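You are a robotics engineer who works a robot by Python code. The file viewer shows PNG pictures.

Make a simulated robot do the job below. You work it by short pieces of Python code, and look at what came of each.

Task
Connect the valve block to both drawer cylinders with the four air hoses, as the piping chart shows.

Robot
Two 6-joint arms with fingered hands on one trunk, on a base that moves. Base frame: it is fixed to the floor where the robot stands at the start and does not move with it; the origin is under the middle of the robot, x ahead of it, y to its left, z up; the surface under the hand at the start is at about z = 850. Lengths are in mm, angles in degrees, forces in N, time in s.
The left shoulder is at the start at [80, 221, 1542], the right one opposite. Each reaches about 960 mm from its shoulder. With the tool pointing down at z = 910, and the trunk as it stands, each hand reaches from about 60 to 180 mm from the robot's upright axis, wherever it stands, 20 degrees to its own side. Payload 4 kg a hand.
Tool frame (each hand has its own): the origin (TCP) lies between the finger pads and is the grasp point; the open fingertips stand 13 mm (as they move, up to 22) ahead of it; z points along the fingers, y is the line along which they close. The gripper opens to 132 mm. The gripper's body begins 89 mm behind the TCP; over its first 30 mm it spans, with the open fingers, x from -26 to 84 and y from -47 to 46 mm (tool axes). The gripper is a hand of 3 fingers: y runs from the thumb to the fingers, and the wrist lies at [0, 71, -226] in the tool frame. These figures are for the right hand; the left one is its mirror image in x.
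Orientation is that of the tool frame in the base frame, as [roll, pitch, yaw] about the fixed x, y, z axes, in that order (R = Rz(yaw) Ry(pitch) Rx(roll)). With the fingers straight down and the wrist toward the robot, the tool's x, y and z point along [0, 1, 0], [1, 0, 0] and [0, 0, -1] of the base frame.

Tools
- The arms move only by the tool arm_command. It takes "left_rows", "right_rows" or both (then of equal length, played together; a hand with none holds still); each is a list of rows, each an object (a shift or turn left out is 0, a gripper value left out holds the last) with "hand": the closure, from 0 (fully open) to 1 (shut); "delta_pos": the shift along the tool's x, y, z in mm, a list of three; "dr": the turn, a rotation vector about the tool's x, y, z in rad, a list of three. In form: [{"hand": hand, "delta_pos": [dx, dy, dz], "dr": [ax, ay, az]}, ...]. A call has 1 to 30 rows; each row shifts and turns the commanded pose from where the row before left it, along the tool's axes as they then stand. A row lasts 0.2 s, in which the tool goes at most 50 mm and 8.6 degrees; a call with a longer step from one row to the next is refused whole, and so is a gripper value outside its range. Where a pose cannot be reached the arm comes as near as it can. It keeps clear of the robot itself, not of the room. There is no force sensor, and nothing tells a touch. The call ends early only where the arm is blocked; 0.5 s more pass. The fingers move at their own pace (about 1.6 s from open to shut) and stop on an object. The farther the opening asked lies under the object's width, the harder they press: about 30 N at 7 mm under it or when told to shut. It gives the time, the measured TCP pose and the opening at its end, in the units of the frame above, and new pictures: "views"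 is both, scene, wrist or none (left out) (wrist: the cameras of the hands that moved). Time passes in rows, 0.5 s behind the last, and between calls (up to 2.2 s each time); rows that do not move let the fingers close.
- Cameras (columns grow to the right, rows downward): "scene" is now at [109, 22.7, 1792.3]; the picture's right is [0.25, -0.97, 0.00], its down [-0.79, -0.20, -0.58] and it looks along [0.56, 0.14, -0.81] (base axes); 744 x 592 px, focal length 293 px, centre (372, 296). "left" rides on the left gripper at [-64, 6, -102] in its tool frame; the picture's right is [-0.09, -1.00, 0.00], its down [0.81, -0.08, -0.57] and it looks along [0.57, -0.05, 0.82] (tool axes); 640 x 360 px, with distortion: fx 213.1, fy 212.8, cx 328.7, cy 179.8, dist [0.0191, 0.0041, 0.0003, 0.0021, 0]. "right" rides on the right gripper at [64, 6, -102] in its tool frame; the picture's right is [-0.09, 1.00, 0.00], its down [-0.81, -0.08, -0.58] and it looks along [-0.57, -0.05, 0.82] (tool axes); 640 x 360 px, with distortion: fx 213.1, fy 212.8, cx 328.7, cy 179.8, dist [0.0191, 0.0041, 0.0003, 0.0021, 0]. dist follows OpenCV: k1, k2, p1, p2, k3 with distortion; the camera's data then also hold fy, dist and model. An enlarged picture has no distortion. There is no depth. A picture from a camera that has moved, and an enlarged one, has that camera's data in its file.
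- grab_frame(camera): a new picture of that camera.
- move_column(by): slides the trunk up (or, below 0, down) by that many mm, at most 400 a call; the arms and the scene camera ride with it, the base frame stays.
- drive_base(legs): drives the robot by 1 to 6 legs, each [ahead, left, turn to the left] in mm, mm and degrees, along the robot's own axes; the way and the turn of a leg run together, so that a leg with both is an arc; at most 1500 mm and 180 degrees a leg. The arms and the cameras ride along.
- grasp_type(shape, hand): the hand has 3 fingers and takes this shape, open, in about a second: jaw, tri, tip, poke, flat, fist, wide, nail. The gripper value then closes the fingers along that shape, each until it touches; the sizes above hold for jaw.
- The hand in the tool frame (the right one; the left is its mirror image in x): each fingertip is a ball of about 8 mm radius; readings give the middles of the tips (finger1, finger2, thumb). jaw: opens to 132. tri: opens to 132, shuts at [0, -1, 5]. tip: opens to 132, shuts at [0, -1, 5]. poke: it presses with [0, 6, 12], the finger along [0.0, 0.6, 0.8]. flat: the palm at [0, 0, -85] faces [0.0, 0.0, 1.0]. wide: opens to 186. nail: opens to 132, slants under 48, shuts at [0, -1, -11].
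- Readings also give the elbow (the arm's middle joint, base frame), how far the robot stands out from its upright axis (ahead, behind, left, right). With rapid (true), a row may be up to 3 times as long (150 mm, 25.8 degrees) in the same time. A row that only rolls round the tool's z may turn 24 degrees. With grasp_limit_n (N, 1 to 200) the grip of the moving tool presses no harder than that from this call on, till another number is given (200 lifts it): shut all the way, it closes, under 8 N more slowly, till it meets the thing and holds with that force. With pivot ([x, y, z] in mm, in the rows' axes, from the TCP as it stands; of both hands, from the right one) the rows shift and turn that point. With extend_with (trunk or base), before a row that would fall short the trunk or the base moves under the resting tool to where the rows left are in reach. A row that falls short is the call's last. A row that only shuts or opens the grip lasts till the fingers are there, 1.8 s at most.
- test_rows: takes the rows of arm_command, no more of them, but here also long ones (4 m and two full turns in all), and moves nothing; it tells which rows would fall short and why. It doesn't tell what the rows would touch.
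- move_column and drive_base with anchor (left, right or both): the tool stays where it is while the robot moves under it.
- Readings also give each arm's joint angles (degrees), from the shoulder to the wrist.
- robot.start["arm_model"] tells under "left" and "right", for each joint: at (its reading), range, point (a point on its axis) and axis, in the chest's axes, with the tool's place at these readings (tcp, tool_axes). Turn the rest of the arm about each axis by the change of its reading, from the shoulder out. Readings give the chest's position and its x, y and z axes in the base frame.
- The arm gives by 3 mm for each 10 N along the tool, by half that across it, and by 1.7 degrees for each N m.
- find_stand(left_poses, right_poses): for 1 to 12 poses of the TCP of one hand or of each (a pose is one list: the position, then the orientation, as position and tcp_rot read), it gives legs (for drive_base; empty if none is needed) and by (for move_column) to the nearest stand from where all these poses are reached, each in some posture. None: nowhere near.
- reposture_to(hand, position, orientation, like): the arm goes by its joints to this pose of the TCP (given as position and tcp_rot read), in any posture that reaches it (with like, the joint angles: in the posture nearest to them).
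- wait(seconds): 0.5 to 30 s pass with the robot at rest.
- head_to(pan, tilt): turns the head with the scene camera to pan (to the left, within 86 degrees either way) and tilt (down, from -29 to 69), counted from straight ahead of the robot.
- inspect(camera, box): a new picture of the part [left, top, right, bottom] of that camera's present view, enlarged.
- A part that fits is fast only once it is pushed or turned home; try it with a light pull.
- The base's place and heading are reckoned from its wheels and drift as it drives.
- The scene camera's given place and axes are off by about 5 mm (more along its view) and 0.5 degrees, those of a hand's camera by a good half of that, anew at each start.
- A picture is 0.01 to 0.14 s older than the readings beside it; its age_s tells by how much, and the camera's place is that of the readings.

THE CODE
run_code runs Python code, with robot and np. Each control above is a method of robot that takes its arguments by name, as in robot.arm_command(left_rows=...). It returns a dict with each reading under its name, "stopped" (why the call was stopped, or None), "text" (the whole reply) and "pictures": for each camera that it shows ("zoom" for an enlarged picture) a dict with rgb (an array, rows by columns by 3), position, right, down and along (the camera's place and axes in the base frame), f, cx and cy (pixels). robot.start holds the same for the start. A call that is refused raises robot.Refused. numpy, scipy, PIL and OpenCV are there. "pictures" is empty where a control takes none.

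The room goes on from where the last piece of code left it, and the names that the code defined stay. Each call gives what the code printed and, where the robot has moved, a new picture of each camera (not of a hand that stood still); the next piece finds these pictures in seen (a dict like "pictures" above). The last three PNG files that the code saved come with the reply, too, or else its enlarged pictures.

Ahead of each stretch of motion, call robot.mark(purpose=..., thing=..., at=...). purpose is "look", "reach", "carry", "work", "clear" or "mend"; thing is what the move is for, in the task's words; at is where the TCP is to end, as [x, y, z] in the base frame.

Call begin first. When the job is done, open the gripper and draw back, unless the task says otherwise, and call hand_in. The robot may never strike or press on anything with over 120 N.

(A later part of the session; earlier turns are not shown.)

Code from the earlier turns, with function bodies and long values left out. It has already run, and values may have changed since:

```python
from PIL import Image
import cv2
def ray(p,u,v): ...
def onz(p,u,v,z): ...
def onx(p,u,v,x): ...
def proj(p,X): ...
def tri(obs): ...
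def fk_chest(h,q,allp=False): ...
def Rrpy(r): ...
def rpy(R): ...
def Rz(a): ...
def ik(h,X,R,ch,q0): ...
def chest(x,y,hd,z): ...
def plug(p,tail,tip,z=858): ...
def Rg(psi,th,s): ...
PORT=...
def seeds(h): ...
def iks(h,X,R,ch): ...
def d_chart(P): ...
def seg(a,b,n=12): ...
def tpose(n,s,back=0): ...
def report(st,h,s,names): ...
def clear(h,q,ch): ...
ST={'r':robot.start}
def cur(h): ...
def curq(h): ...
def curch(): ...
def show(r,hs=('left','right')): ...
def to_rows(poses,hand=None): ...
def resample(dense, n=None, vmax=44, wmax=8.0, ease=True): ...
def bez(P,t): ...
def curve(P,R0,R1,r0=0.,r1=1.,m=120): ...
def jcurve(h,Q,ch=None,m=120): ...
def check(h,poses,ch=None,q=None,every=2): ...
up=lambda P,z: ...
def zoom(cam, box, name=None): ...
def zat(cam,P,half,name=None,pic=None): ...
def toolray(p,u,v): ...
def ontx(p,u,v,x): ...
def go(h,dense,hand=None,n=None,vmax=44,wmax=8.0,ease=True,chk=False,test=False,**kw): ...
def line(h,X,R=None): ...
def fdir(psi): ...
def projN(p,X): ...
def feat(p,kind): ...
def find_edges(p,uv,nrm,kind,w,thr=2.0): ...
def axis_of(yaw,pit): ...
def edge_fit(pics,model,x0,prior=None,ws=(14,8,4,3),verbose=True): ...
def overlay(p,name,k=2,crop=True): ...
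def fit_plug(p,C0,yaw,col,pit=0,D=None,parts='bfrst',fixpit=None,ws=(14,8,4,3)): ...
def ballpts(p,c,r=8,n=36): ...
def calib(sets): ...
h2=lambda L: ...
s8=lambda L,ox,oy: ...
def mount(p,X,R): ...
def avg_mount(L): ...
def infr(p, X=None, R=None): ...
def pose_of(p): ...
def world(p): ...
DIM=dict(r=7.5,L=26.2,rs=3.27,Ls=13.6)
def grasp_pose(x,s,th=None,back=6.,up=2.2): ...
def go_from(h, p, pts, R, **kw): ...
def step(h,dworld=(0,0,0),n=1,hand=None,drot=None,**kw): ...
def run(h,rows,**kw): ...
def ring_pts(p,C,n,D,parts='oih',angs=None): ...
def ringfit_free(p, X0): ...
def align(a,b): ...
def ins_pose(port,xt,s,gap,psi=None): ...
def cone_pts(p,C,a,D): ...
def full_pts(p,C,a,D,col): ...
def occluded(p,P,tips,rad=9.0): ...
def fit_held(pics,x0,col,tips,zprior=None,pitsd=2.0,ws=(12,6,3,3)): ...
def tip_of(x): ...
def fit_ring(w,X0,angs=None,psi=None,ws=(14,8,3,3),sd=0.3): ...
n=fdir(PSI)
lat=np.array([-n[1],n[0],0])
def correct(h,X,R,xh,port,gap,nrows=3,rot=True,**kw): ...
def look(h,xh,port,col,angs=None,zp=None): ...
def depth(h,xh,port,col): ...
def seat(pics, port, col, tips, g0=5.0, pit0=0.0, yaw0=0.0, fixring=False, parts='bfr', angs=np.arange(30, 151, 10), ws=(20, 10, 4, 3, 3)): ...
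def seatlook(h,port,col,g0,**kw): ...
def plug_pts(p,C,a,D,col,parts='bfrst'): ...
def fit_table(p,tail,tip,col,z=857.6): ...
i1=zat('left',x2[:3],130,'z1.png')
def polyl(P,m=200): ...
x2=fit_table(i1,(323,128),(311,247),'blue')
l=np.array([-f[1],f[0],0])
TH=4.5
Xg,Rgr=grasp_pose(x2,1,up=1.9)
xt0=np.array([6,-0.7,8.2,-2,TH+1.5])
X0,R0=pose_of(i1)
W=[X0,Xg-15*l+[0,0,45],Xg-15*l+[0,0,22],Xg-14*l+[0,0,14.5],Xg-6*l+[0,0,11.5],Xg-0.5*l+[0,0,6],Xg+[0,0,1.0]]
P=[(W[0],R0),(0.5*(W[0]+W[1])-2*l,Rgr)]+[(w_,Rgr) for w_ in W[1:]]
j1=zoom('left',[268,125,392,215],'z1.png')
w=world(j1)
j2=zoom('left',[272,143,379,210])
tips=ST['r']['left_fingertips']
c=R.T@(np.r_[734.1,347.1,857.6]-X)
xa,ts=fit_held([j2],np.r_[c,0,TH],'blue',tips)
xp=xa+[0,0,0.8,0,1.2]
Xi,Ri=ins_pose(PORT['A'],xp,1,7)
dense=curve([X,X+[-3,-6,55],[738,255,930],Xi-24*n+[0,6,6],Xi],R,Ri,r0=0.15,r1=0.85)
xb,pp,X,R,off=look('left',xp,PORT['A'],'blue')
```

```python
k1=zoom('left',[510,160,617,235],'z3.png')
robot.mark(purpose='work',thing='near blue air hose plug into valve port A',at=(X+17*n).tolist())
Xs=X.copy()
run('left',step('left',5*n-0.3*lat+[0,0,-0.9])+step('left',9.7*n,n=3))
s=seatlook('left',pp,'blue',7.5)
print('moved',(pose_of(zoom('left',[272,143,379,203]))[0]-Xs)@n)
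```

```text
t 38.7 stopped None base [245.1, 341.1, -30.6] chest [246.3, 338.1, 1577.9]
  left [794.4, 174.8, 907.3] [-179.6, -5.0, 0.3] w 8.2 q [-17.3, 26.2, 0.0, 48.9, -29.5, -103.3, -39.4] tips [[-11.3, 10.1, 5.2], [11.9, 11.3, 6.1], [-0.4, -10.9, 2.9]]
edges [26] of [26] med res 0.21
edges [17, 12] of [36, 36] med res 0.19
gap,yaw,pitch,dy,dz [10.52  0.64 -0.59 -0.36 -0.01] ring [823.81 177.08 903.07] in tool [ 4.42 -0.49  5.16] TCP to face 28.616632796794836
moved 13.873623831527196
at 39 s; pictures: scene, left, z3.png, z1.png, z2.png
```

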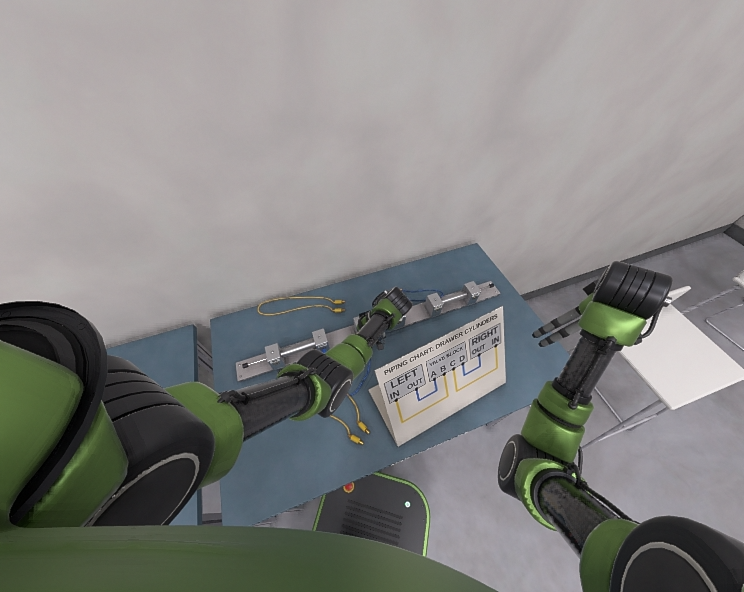

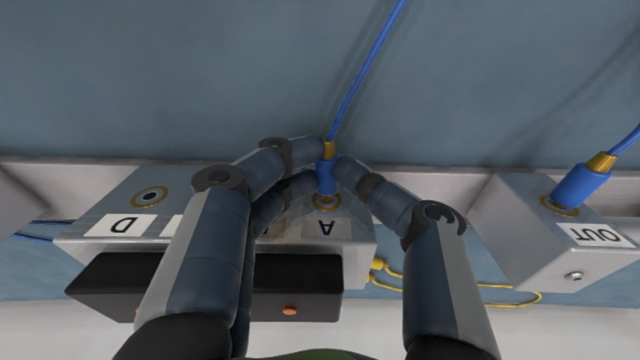

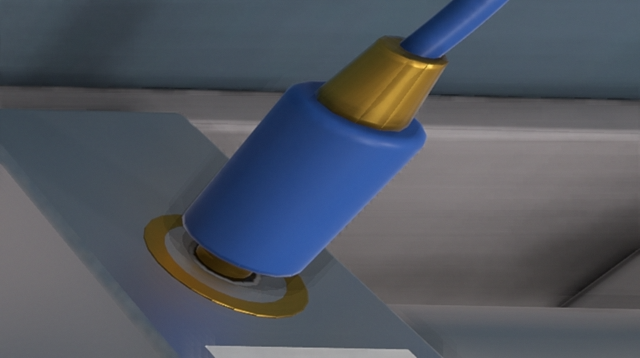

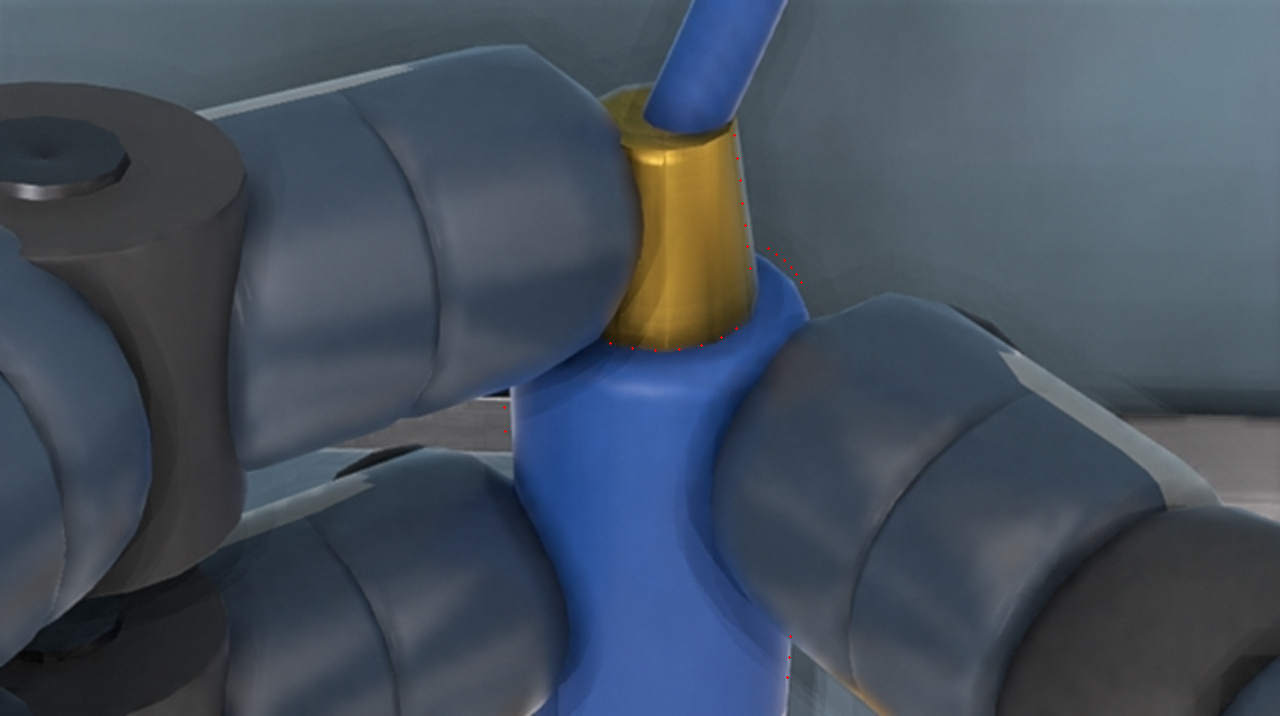

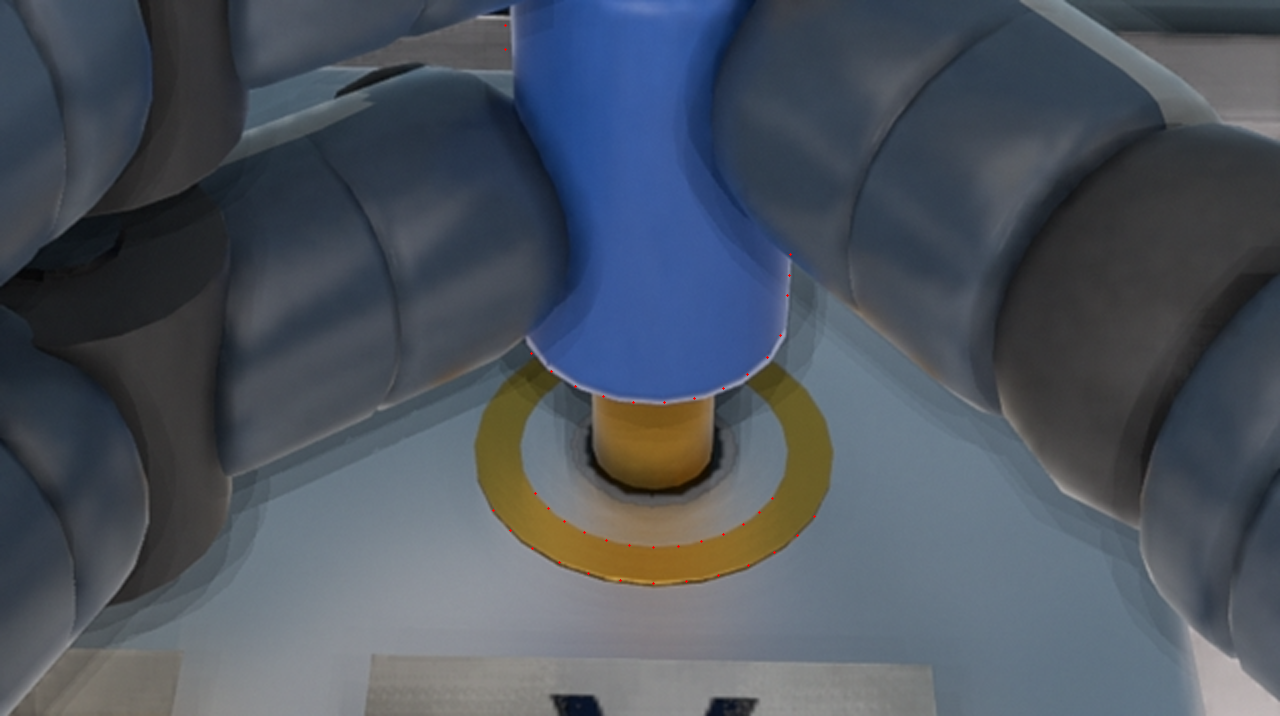

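```python
for k in ('r','L','rs','Ls','c0','c1'): DIM[k]*=0.99
run('left',step('left',9.5*n,n=3))
s=seatlook('left',pp,'blue',5.3,angs=np.arange(0,151,10))
print('moved',(pose_of(zoom('left',[272,143,379,203]))[0]-Xs)@n,'of',14.7+9.5)
```

```text
t 39.8 stopped None base [245.1, 341.1, -30.6] chest [244.8, 337.7, 1577.5]
  left [800.9, 175.4, 908.1] [-179.5, -4.7, 0.3] w 8.2 q [-16.7, 27.4, 0.0, 46.9, -29.6, -102.3, -39.8] tips [[-11.3, 10.1, 5.2], [11.9, 11.3, 6.1], [-0.4, -10.9, 2.9]]
edges [32] of [32] med res 0.26
edges [26, 15] of [37, 37] med res 0.33
gap,yaw,pitch,dy,dz [ 4.74  0.22  1.81 -0.16 -0.03] ring [824.94 177.66 902.87] in tool [ 5.2  -0.57  6.43] TCP to face 23.56761668752885
moved 20.09202609335356 of 24.2
at 40 s; pictures: scene, left, z1.png, z2.png
```

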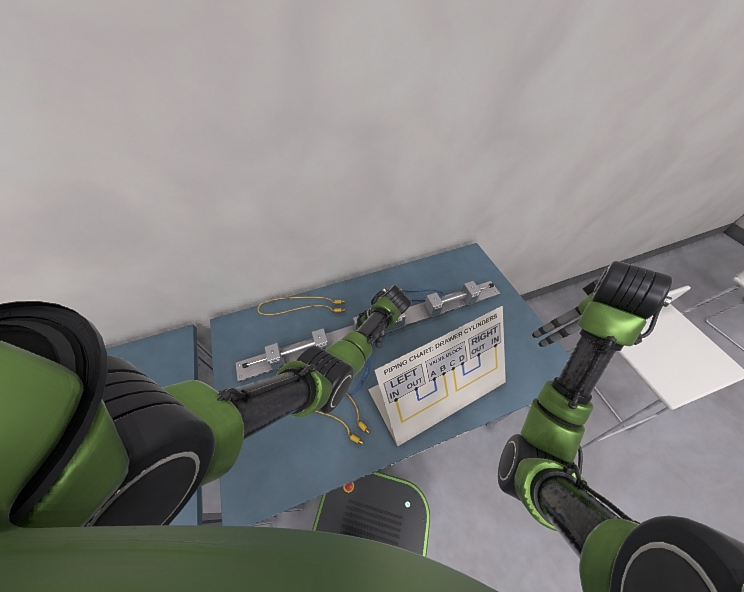

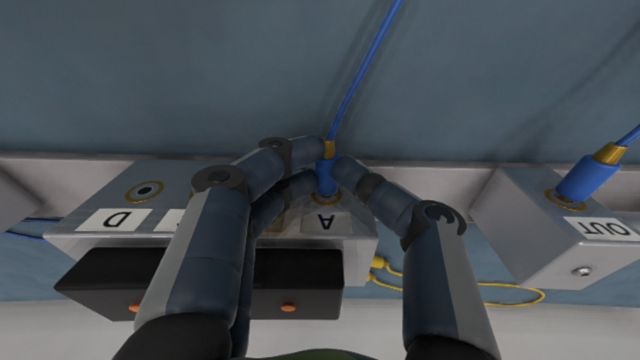

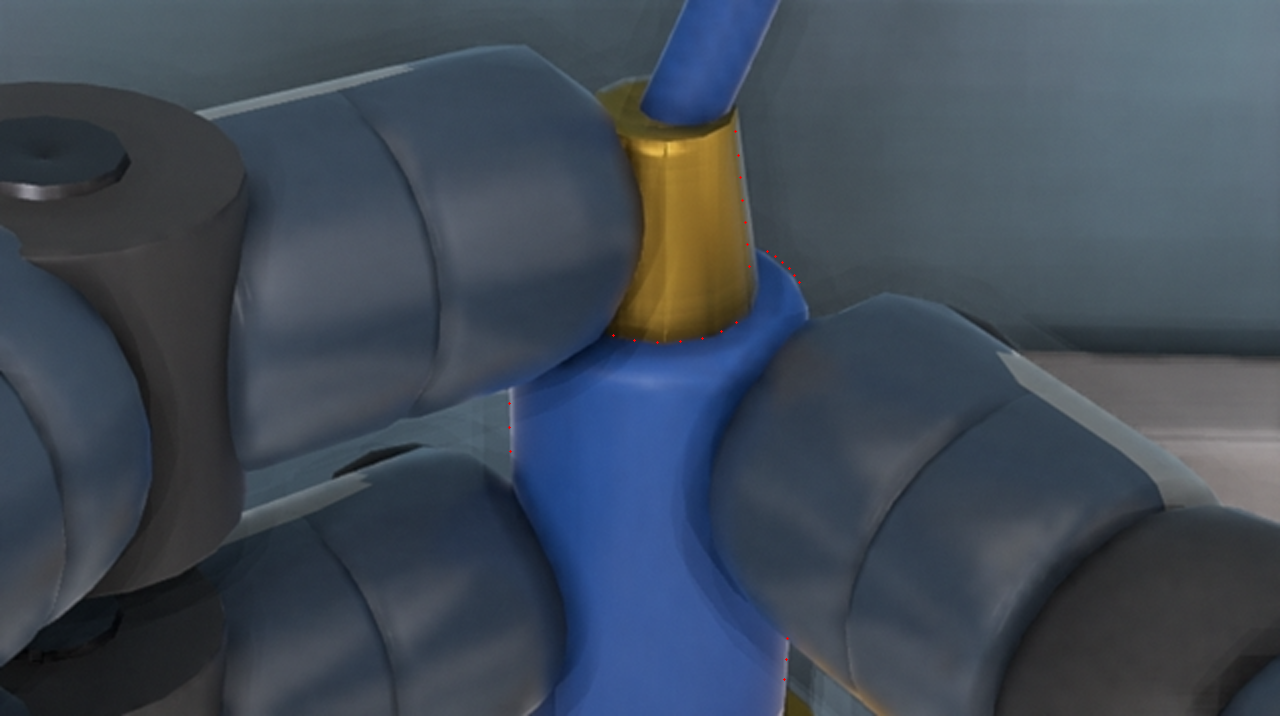

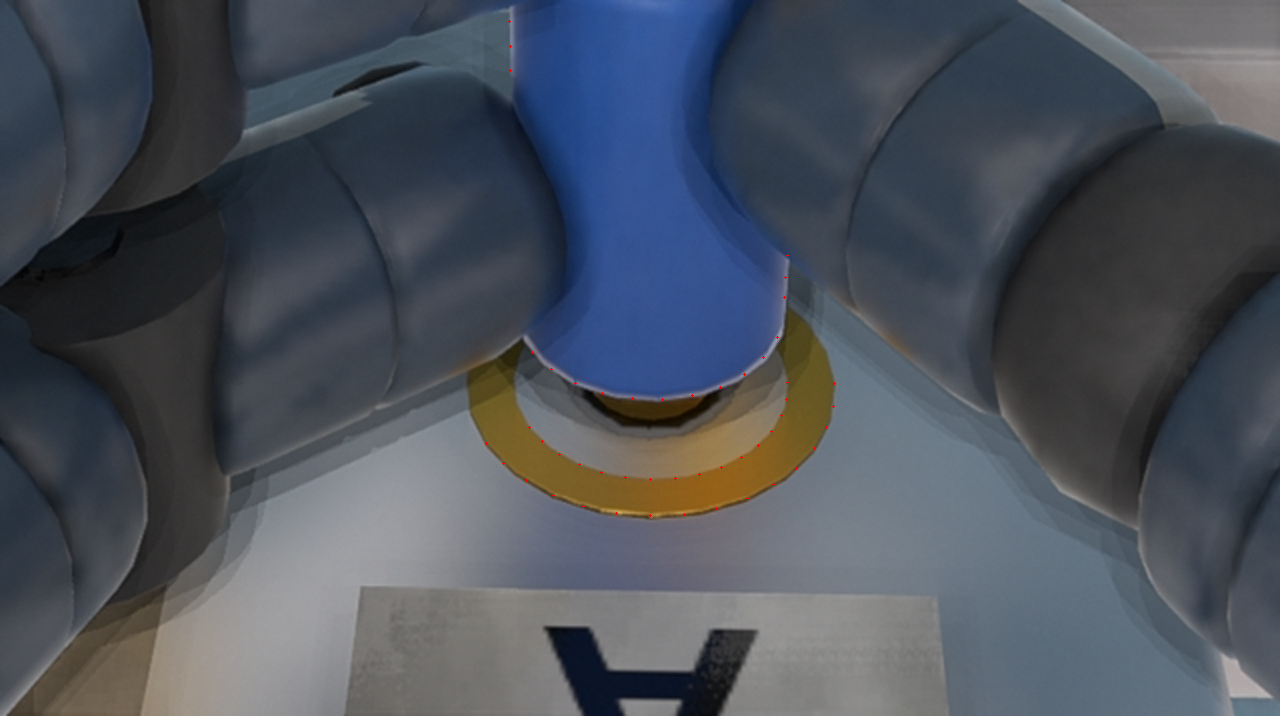

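```python
run('left',step('left',4.2*n,n=2))
s=seatlook('left',pp,'blue',4.7,angs=np.arange(0,151,10))
print('moved',(pose_of(zoom('left',[272,143,379,203]))[0]-Xs)@n,'of',14.7+9.5+4.2)
```

```text
t 40.7 stopped None base [245.1, 341.1, -30.6] chest [245.0, 338.0, 1577.5]
  left [804.4, 175.3, 907.5] [-179.4, -4.6, 0.2] w 8.3 q [-16.3, 28.2, 0.0, 45.6, -29.7, -101.8, -39.9] tips [[-11.3, 10.1, 5.2], [11.9, 11.3, 6.1], [-0.4, -10.9, 2.9]]
edges [14] of [32] med res 0.3
Traceback (most recent call last):
  File "code35", line 18, in seat
    x=edge_fit(W,lambda p,x,j:[a[ms[j]] for a in model0(p,x)],x,prior=lambda x:np.r_[x[2]/3,[x[3]/0.5]*3,[x[4]/0.3]*12],ws=ws if it==0 else ws[-2:],verbose=it==1)
  File "code22", line 69, in edge_fit
    s=least_squares(f,x,loss='soft_l1' if w>5 else 'cauchy',f_scale=1.0 if w>5 else 0.6,diff_step=None,x_scale=1.0);x=s.x
  File "code22", line 66, in f
    out.append((((projN(p,model(p,x,j)[0])-E)*nn).sum(1))[ok])
                          ~~~~~^^^^^^^
  File "code35", line 18, in <lambda>
    x=edge_fit(W,lambda p,x,j:[a[ms[j]] for a in model0(p,x)],x,prior=lambda x:np.r_[x[2]/3,[x[3]/0.5]*3,[x[4]/0.3]*12],ws=ws if it==0 else ws[-2:],verbose=it==1)
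                               ~^^^^^^^
IndexError: boolean index did not match indexed array along axis 0; size of axis is 70 but size of corresponding boolean axis is 79
at 41 s; pictures: scene, left, 126_zoom.png, 127_zoom.png
```

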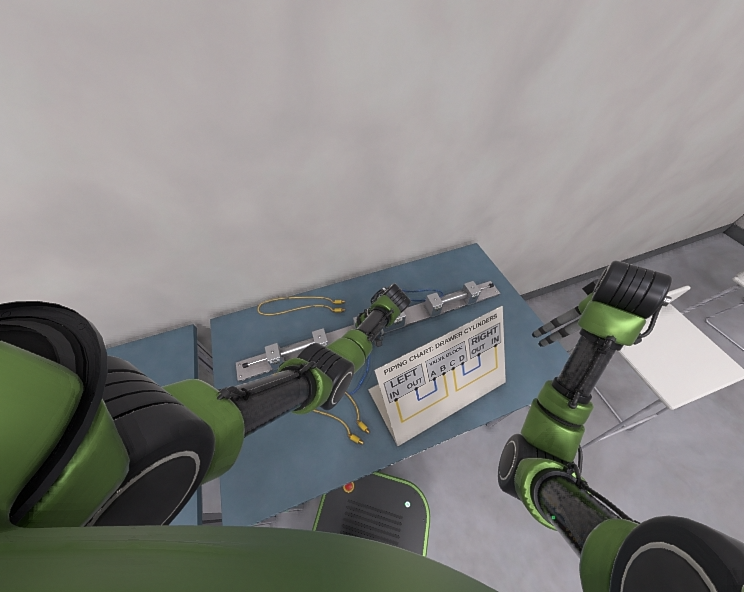

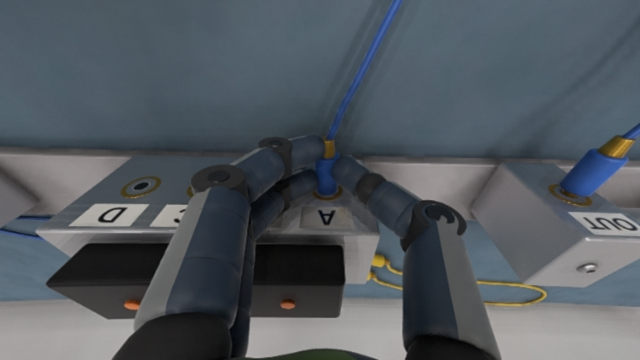

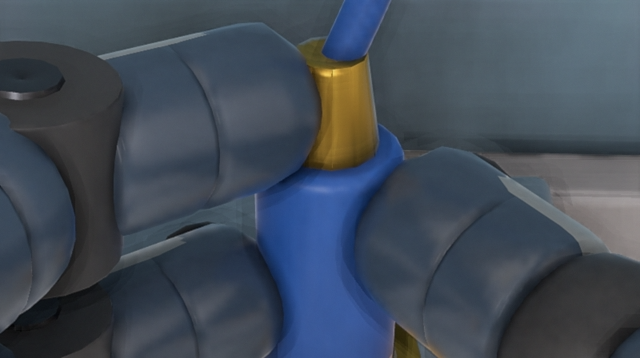

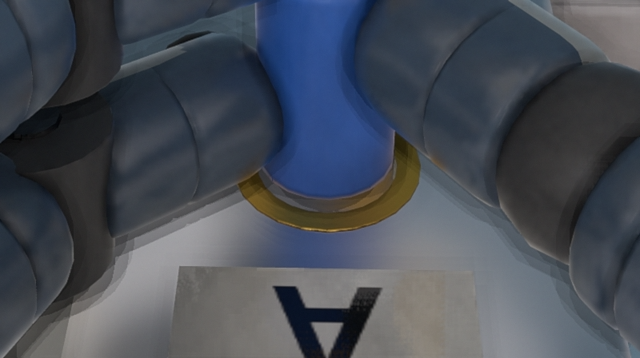

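```python
def cone_pts(p,C,a,D):
    v=np.array(p['position'])-C;va=v@a;e1=v-va*a;dist=np.linalg.norm(e1);e1/=dist;e2=np.cross(a,e1)
    P=[];N=[];s0=-D['L']/2;k=(D['c0']-D['c1'])/D['Lc']
    rcam=D['c0']+k*(va-s0);c=np.clip(rcam/dist,-1,1)
    for sg in(-1,1):
        n=e1*c+sg*e2*np.sqrt(1-c*c)
        for d in np.linspace(1.5,D['Lc']-1.2,7):
            P.append(C+a*(s0-d)+(D['c0']-k*d)*n);m=n-k*a;N.append(m/np.linalg.norm(m))
    for an in np.radians(np.linspace(-55,55,9)):
        n=e1*np.cos(an)+e2*np.sin(an);Q=C+a*s0+D['c0']*n;m=np.cross(np.cross(a,n),Q-np.array(p['position']));m/=np.linalg.norm(m)
        P.append(Q);N.append(m if m@(n+a)>0 else -m)
    return np.array(P),np.array(N),['yel']*len(P)
def gapview(h,name='z1.png'):
    dx=0 if h=='left' else 6
    p=zoom(h,[272+dx,162,379+dx,222]);Image.fromarray(cv2.resize(p['rgb'][60:330,200:440],None,fx=4,fy=4,interpolation=cv2.INTER_CUBIC)).save(name);return p
m1=gapview('left');print('moved',(pose_of(m1)[0]-Xs)@n,'of',14.7+9.5+4.2)
w=world(m1);print(projN(w,[pp]))
f1=zoom('left',[272,130,379,190])
P0=onx(w,327,172,824.7);print(P0)
s=seat([f1,m1],P0,'blue',ST['r']['left_fingertips'],1.3,angs=np.arange(10,161,10),ws=(8,4,3,3));gapview('left','z3.png')
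```

```text
moved 24.05890970906183 of 28.4
[[328.49 159.84]]
[824.7  177.62 903.56]
edges [28] of [32] med res 0.43
edges [26, 17] of [37, 37] med res 0.19
gap,yaw,pitch,dy,dz [ 1.11  0.6   1.9  -0.05 -0.04] ring [825.57 177.72 901.43] in tool [ 5.45 -0.74  7.04] TCP to face 20.23528446287354
at 41 s; pictures: z1.png, z2.png, z3.png
```

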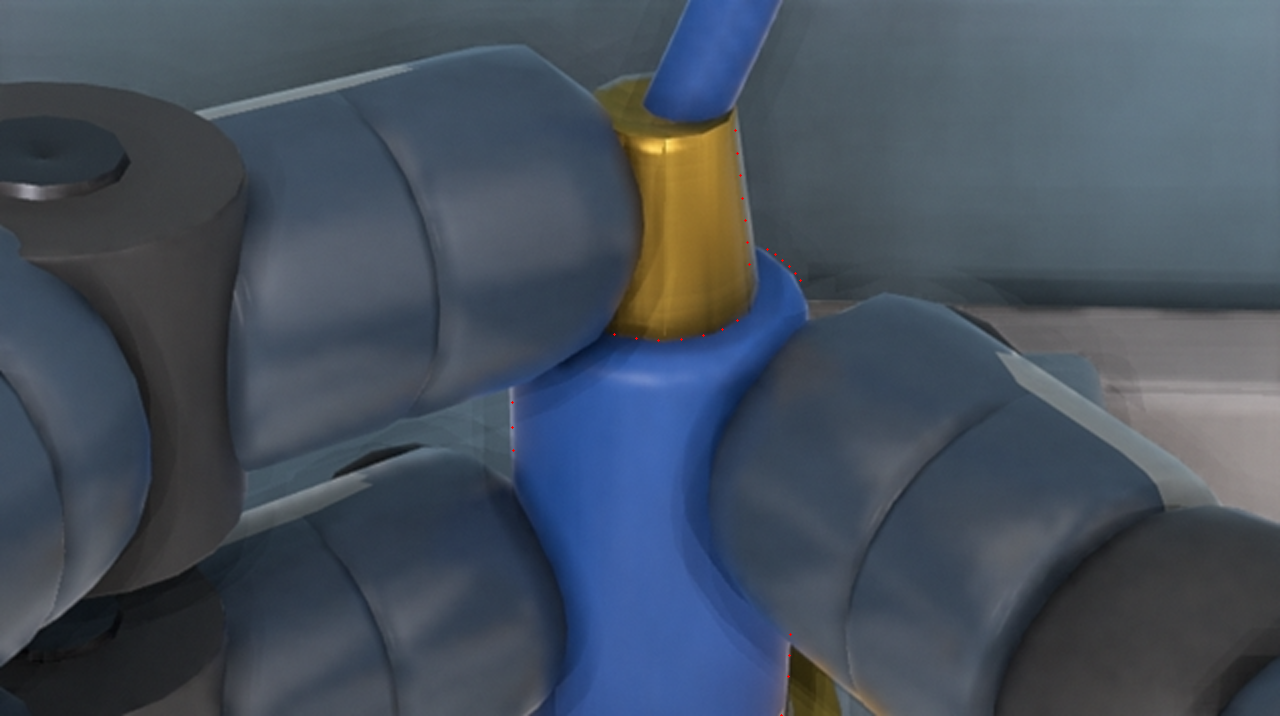

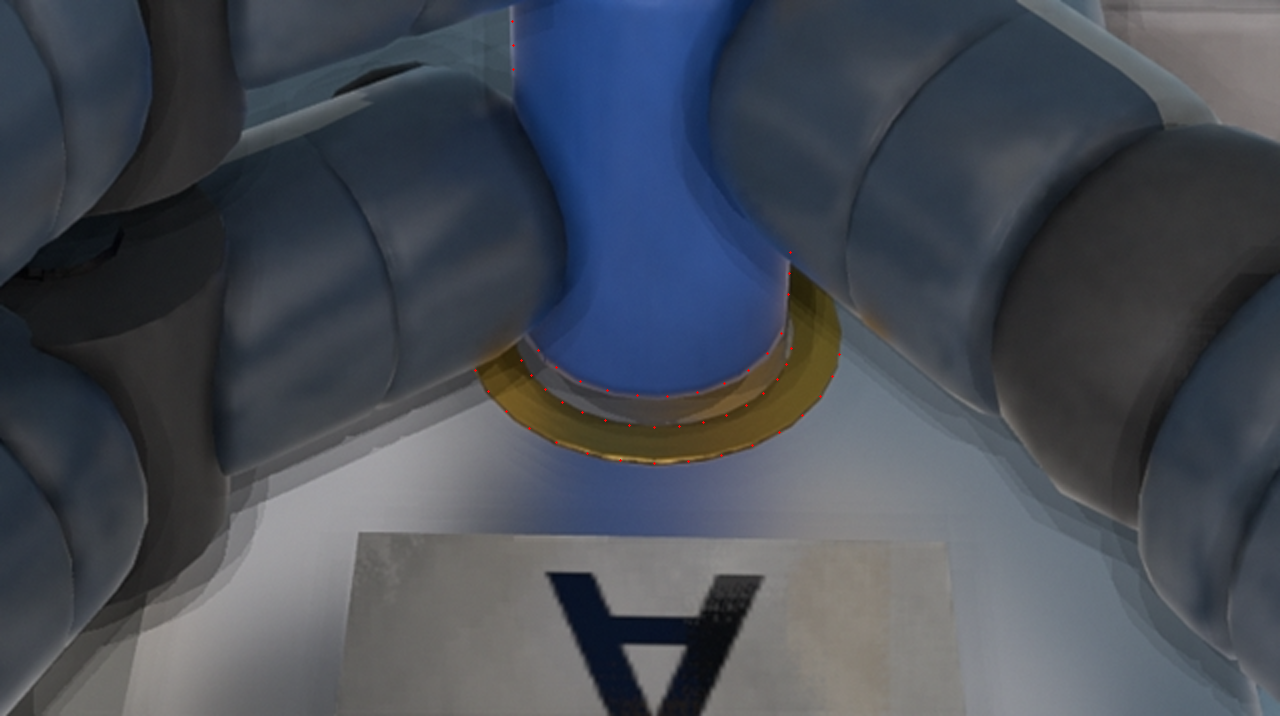

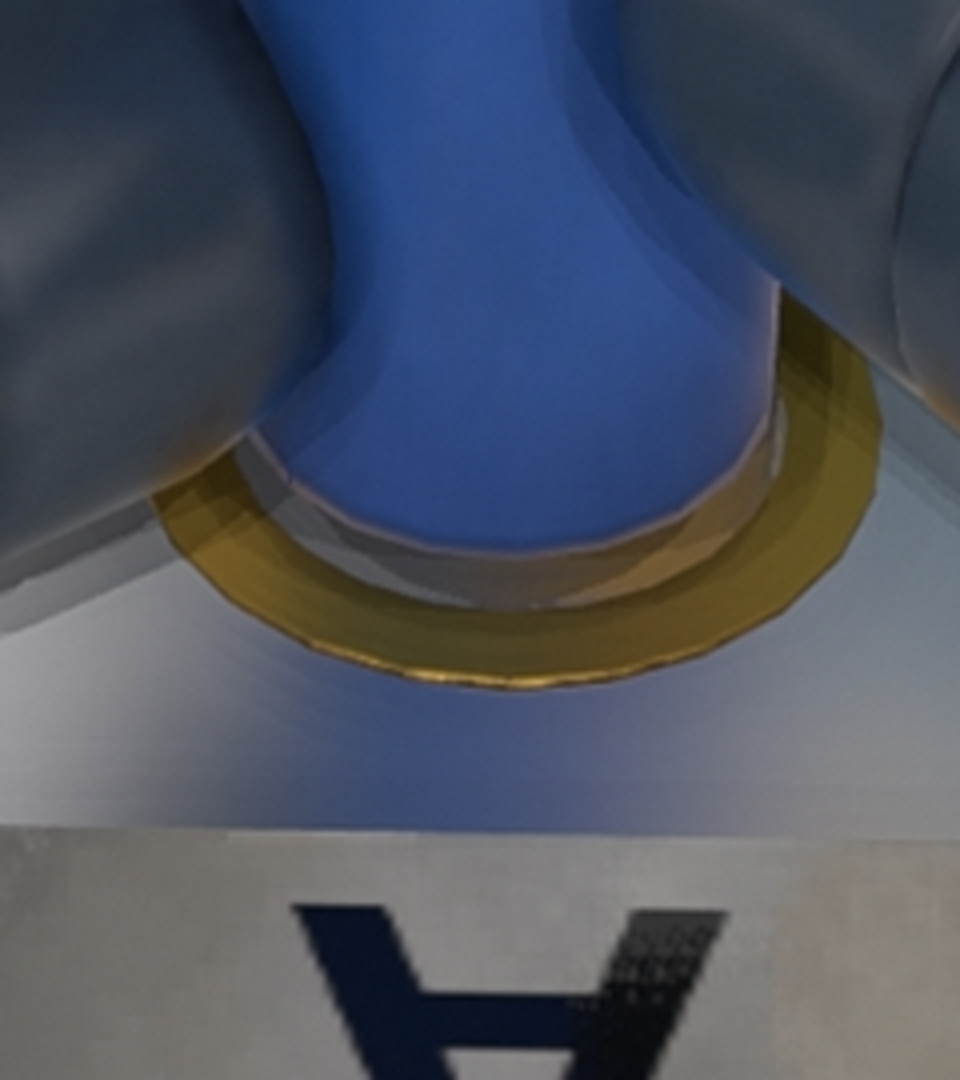

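```python
run('left',step('left',3.0*n,n=2))
m1=gapview('left');print('moved',(pose_of(m1)[0]-Xs)@n,'of',14.7+9.5+4.2+3)
f1=zoom('left',[272,130,379,190])
s=seat([f1,m1],[825.2,177.7,902],'blue',ST['r']['left_fingertips'],0.5,angs=np.arange(10,161,10),ws=(8,4,3,3));gapview('left','z3.png')
```

```text
t 41.4 stopped None base [245.2, 341.1, -30.6] chest [244.2, 338.1, 1577.2]
  left [805.6, 175.3, 907.7] [-179.4, -4.5, 0.1] w 8.3 q [-16.1, 28.5, 0.0, 45.0, -29.7, -101.5, -40.1] tips [[-11.3, 10.1, 5.2], [11.9, 11.3, 6.1], [-0.4, -10.9, 2.9]]
moved 25.430327136810494 of 31.4
edges [31] of [32] med res 0.31
edges [26, 16] of [37, 37] med res 0.14
gap,yaw,pitch,dy,dz [-1.36  0.34  4.9   0.03  0.02] ring [825.02 176.76 902.52] in tool [ 5.97 -0.78  7.1 ] TCP to face 18.243213222809572
at 41 s; pictures: scene, z1.png, z2.png, z3.png
```

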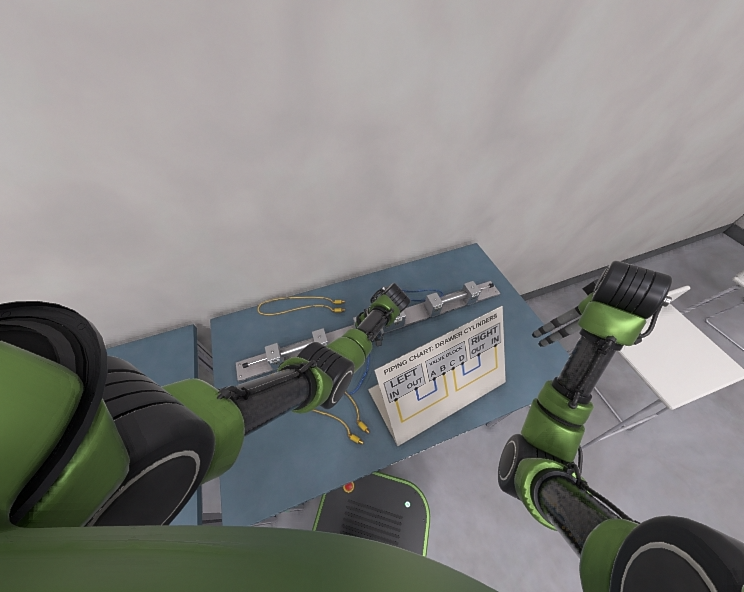

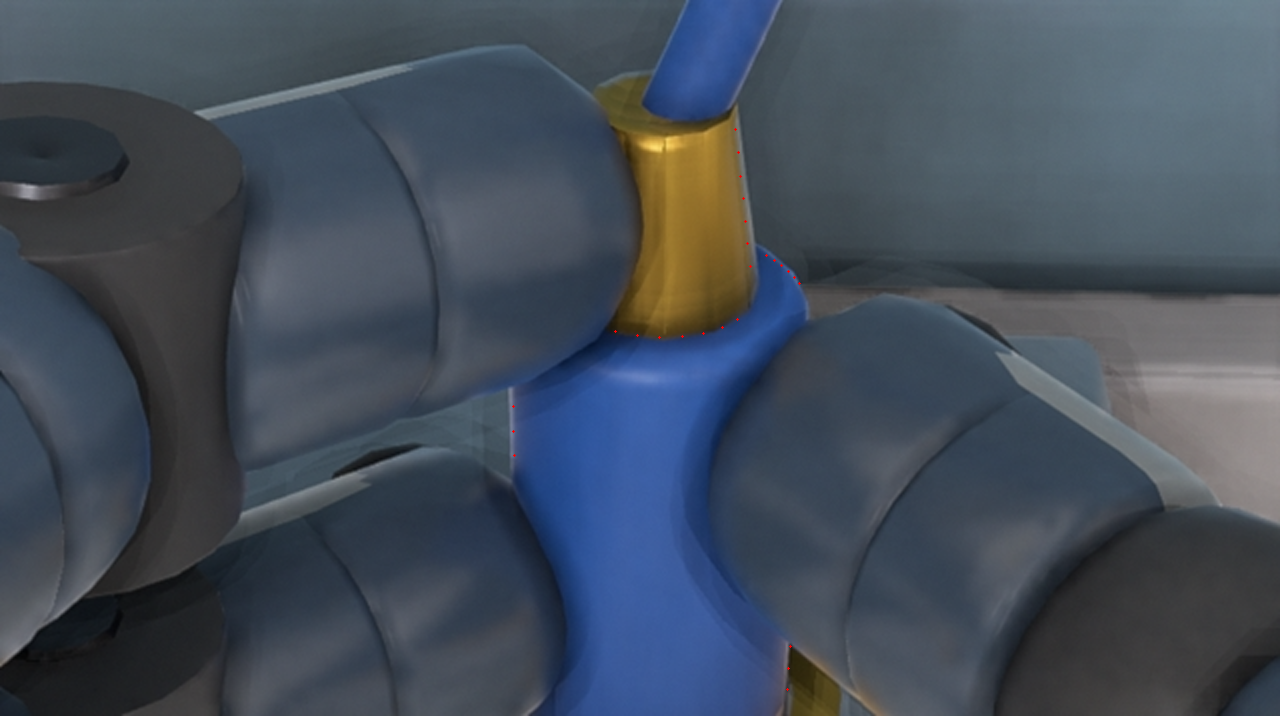

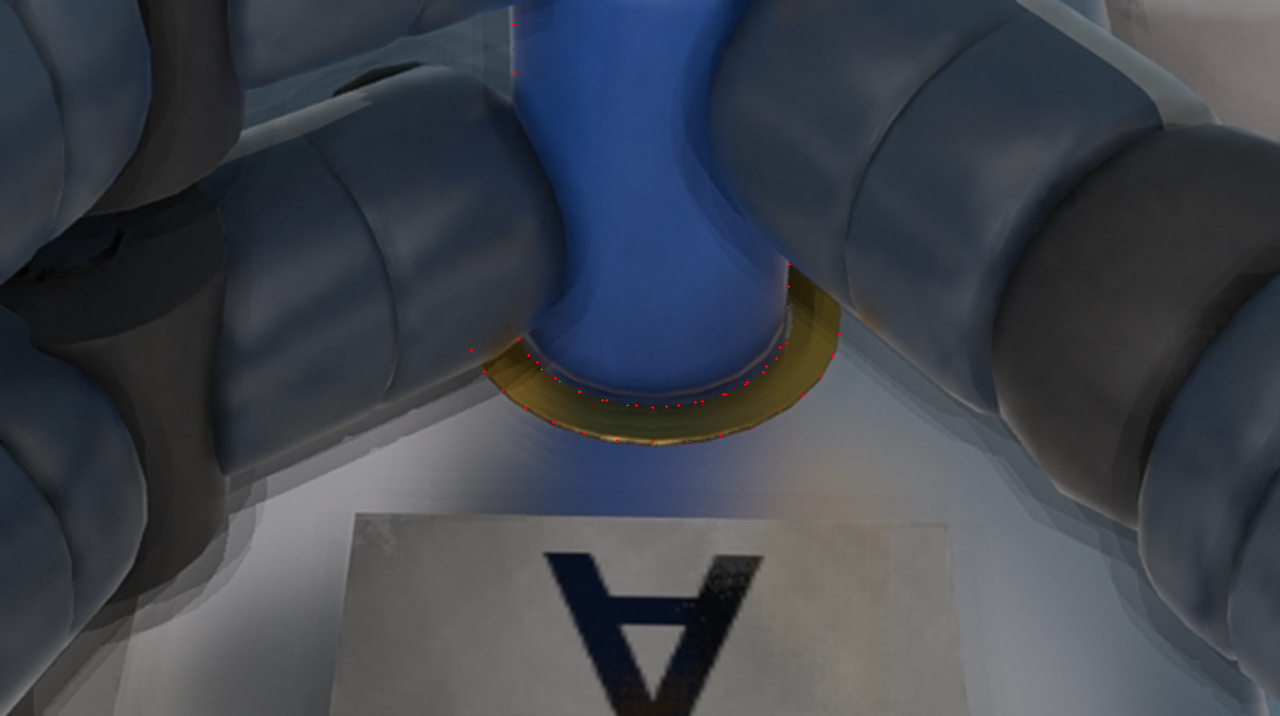

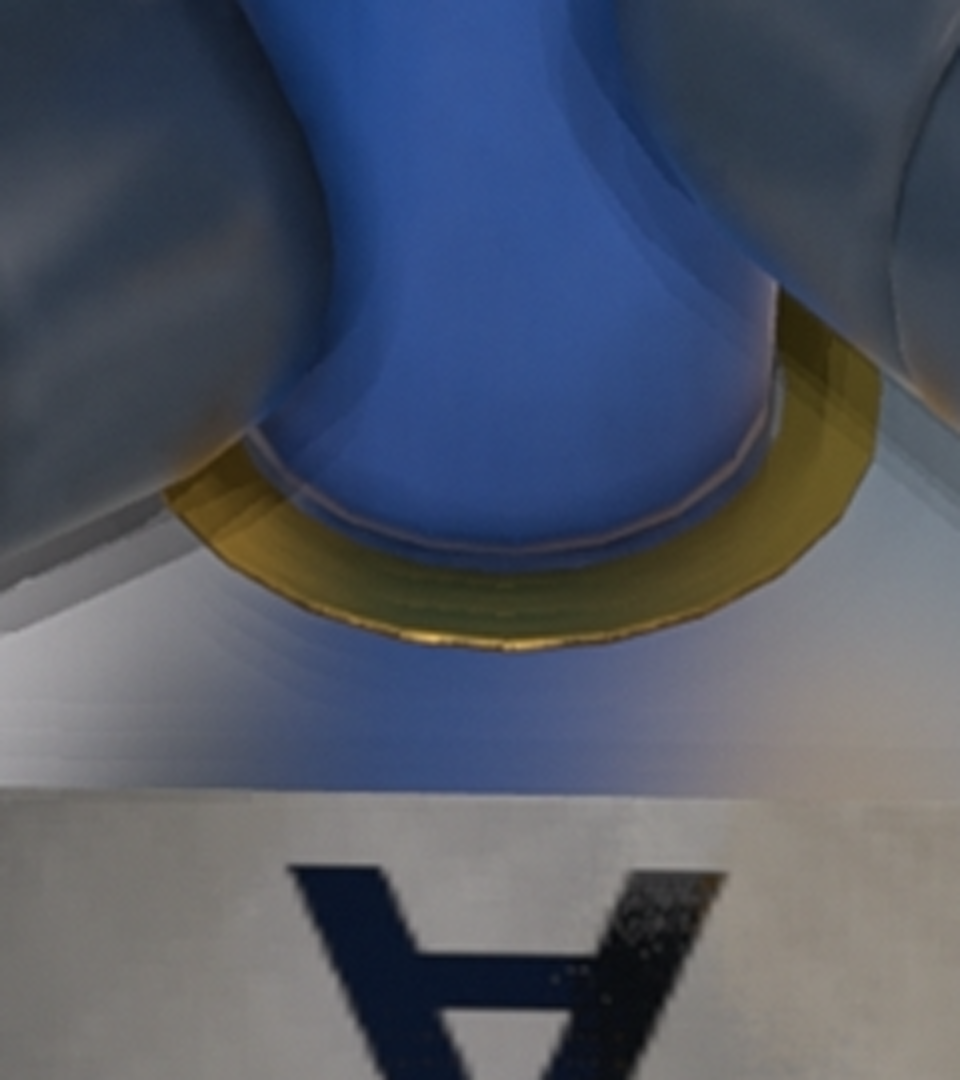

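```python
run('left',step('left',-8.0*n,n=3))
m1=gapview('left');print('moved',(pose_of(m1)[0]-Xs)@n,'of',31.4-8)
k2=zoom('left',[530,140,637,220],'z2.png')
w=world(k2);print(fit_ring(w,PORT['LOUT'],angs=np.arange(20,161,10)))
```

```text
t 42.3 stopped None base [245.4, 341.2, -30.6] chest [247.9, 338.2, 1576.7]
  left [805.1, 175.1, 908.0] [-179.7, -4.8, 0.4] w 8.3 q [-16.5, 27.6, 0.0, 46.7, -29.8, -102.2, -39.8] tips [[-11.3, 10.1, 5.2], [11.9, 11.3, 6.1], [-0.4, -10.9, 2.9]]
moved 24.00307065196627 of 23.4
edges [30] of [30] med res 0.29
[812.66 334.65 903.78   3.86  -0.07]
at 42 s; pictures: scene, z1.png, z2.png
```

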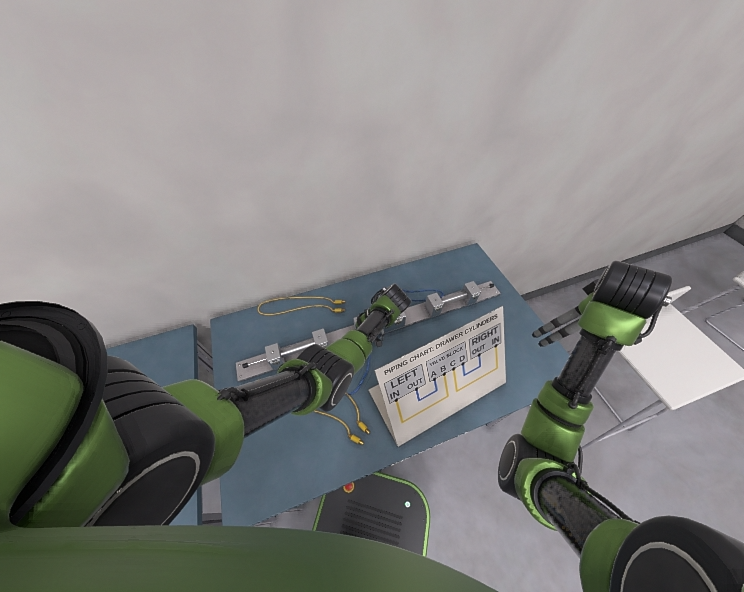

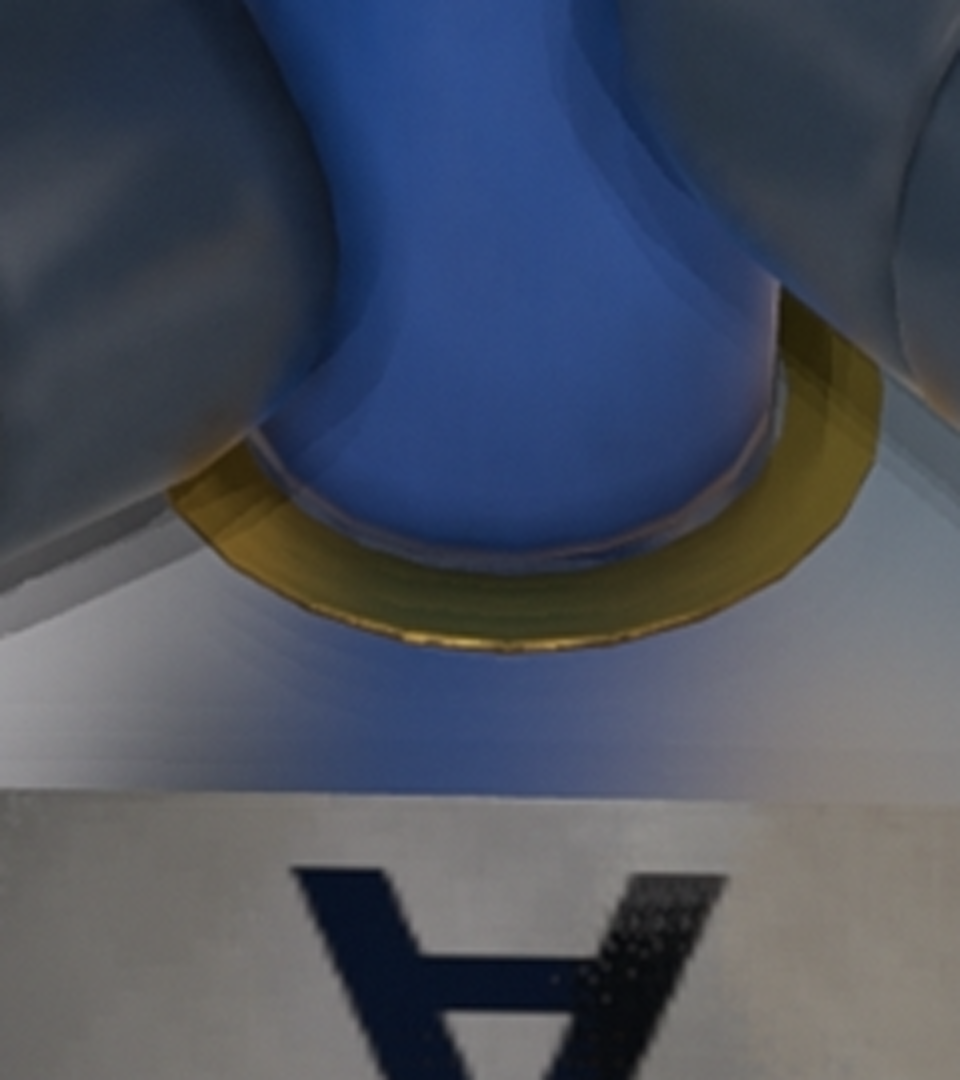

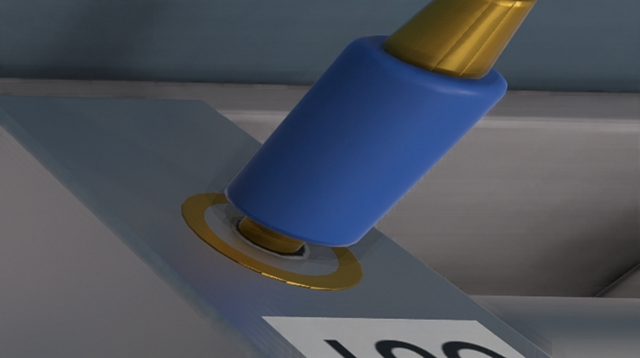

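```python
X,R=cur('left')
robot.mark(purpose='clear',thing='near blue air hose plug in valve port A',at=(X+[-5,0,25]).tolist())
run('left',step('left',1.5*n)+step('left',hand=0.83))
xg=np.array([7.5,-0.6,6.0,0,TH]);Xi,Ri=ins_pose(PORT['LOUT'],xg,1,5.0-DIM['Ls']);print(Xi)
X,R=cur('left')
robot.mark(purpose='mend',thing='near blue air hose plug in LEFT OUT',at=Xi.tolist())
go('left',curve([X,X-4*n+[0,0,12],X-8*n+[0,6,36],Xi+[0,-12,40],Xi+[0,0,18],Xi],R,Ri),vmax=34)
s=seatlook('left',PORT['LOUT'],'blue',5.0,angs=np.arange(-20,201,10))
```

```text
t 44.5 stopped None base [245.2, 341.1, -30.6] chest [248.0, 337.8, 1576.8]
  left [806.8, 175.9, 907.5] [-179.7, -5.0, 0.4] w 22.2 q [-16.3, 27.7, 0.0, 46.6, -29.9, -101.8, -39.8] tips [[-12.4, 19.2, 5.1], [12.1, 19.6, 4.5], [0.1, -20.4, 4.2]]
[787.46 334.45 906.89]
t 46.6 stopped None base [245.2, 341.1, -30.6] chest [248.0, 338.2, 1576.8]
  left [787.2, 333.6, 907.0] [179.7, -4.7, 3.9] w 22.2 q [-2.4, 6.0, 0.0, 77.6, -34.4, -104.2, -53.8] tips [[-12.4, 19.2, 5.1], [12.1, 19.6, 4.5], [0.1, -20.4, 4.2]]
edges [45] of [46] med res 0.28
edges [65, 41] of [79, 79] med res 0.29
gap,yaw,pitch,dy,dz [ 4.08 -0.01  3.45  0.01 -0.08] ring [813.11 336.78 901.92] in tool [ 7.42 -0.85  6.79] TCP to face 25.09324006810227
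at 47 s; pictures: scene, left, z1.png, z2.png
```

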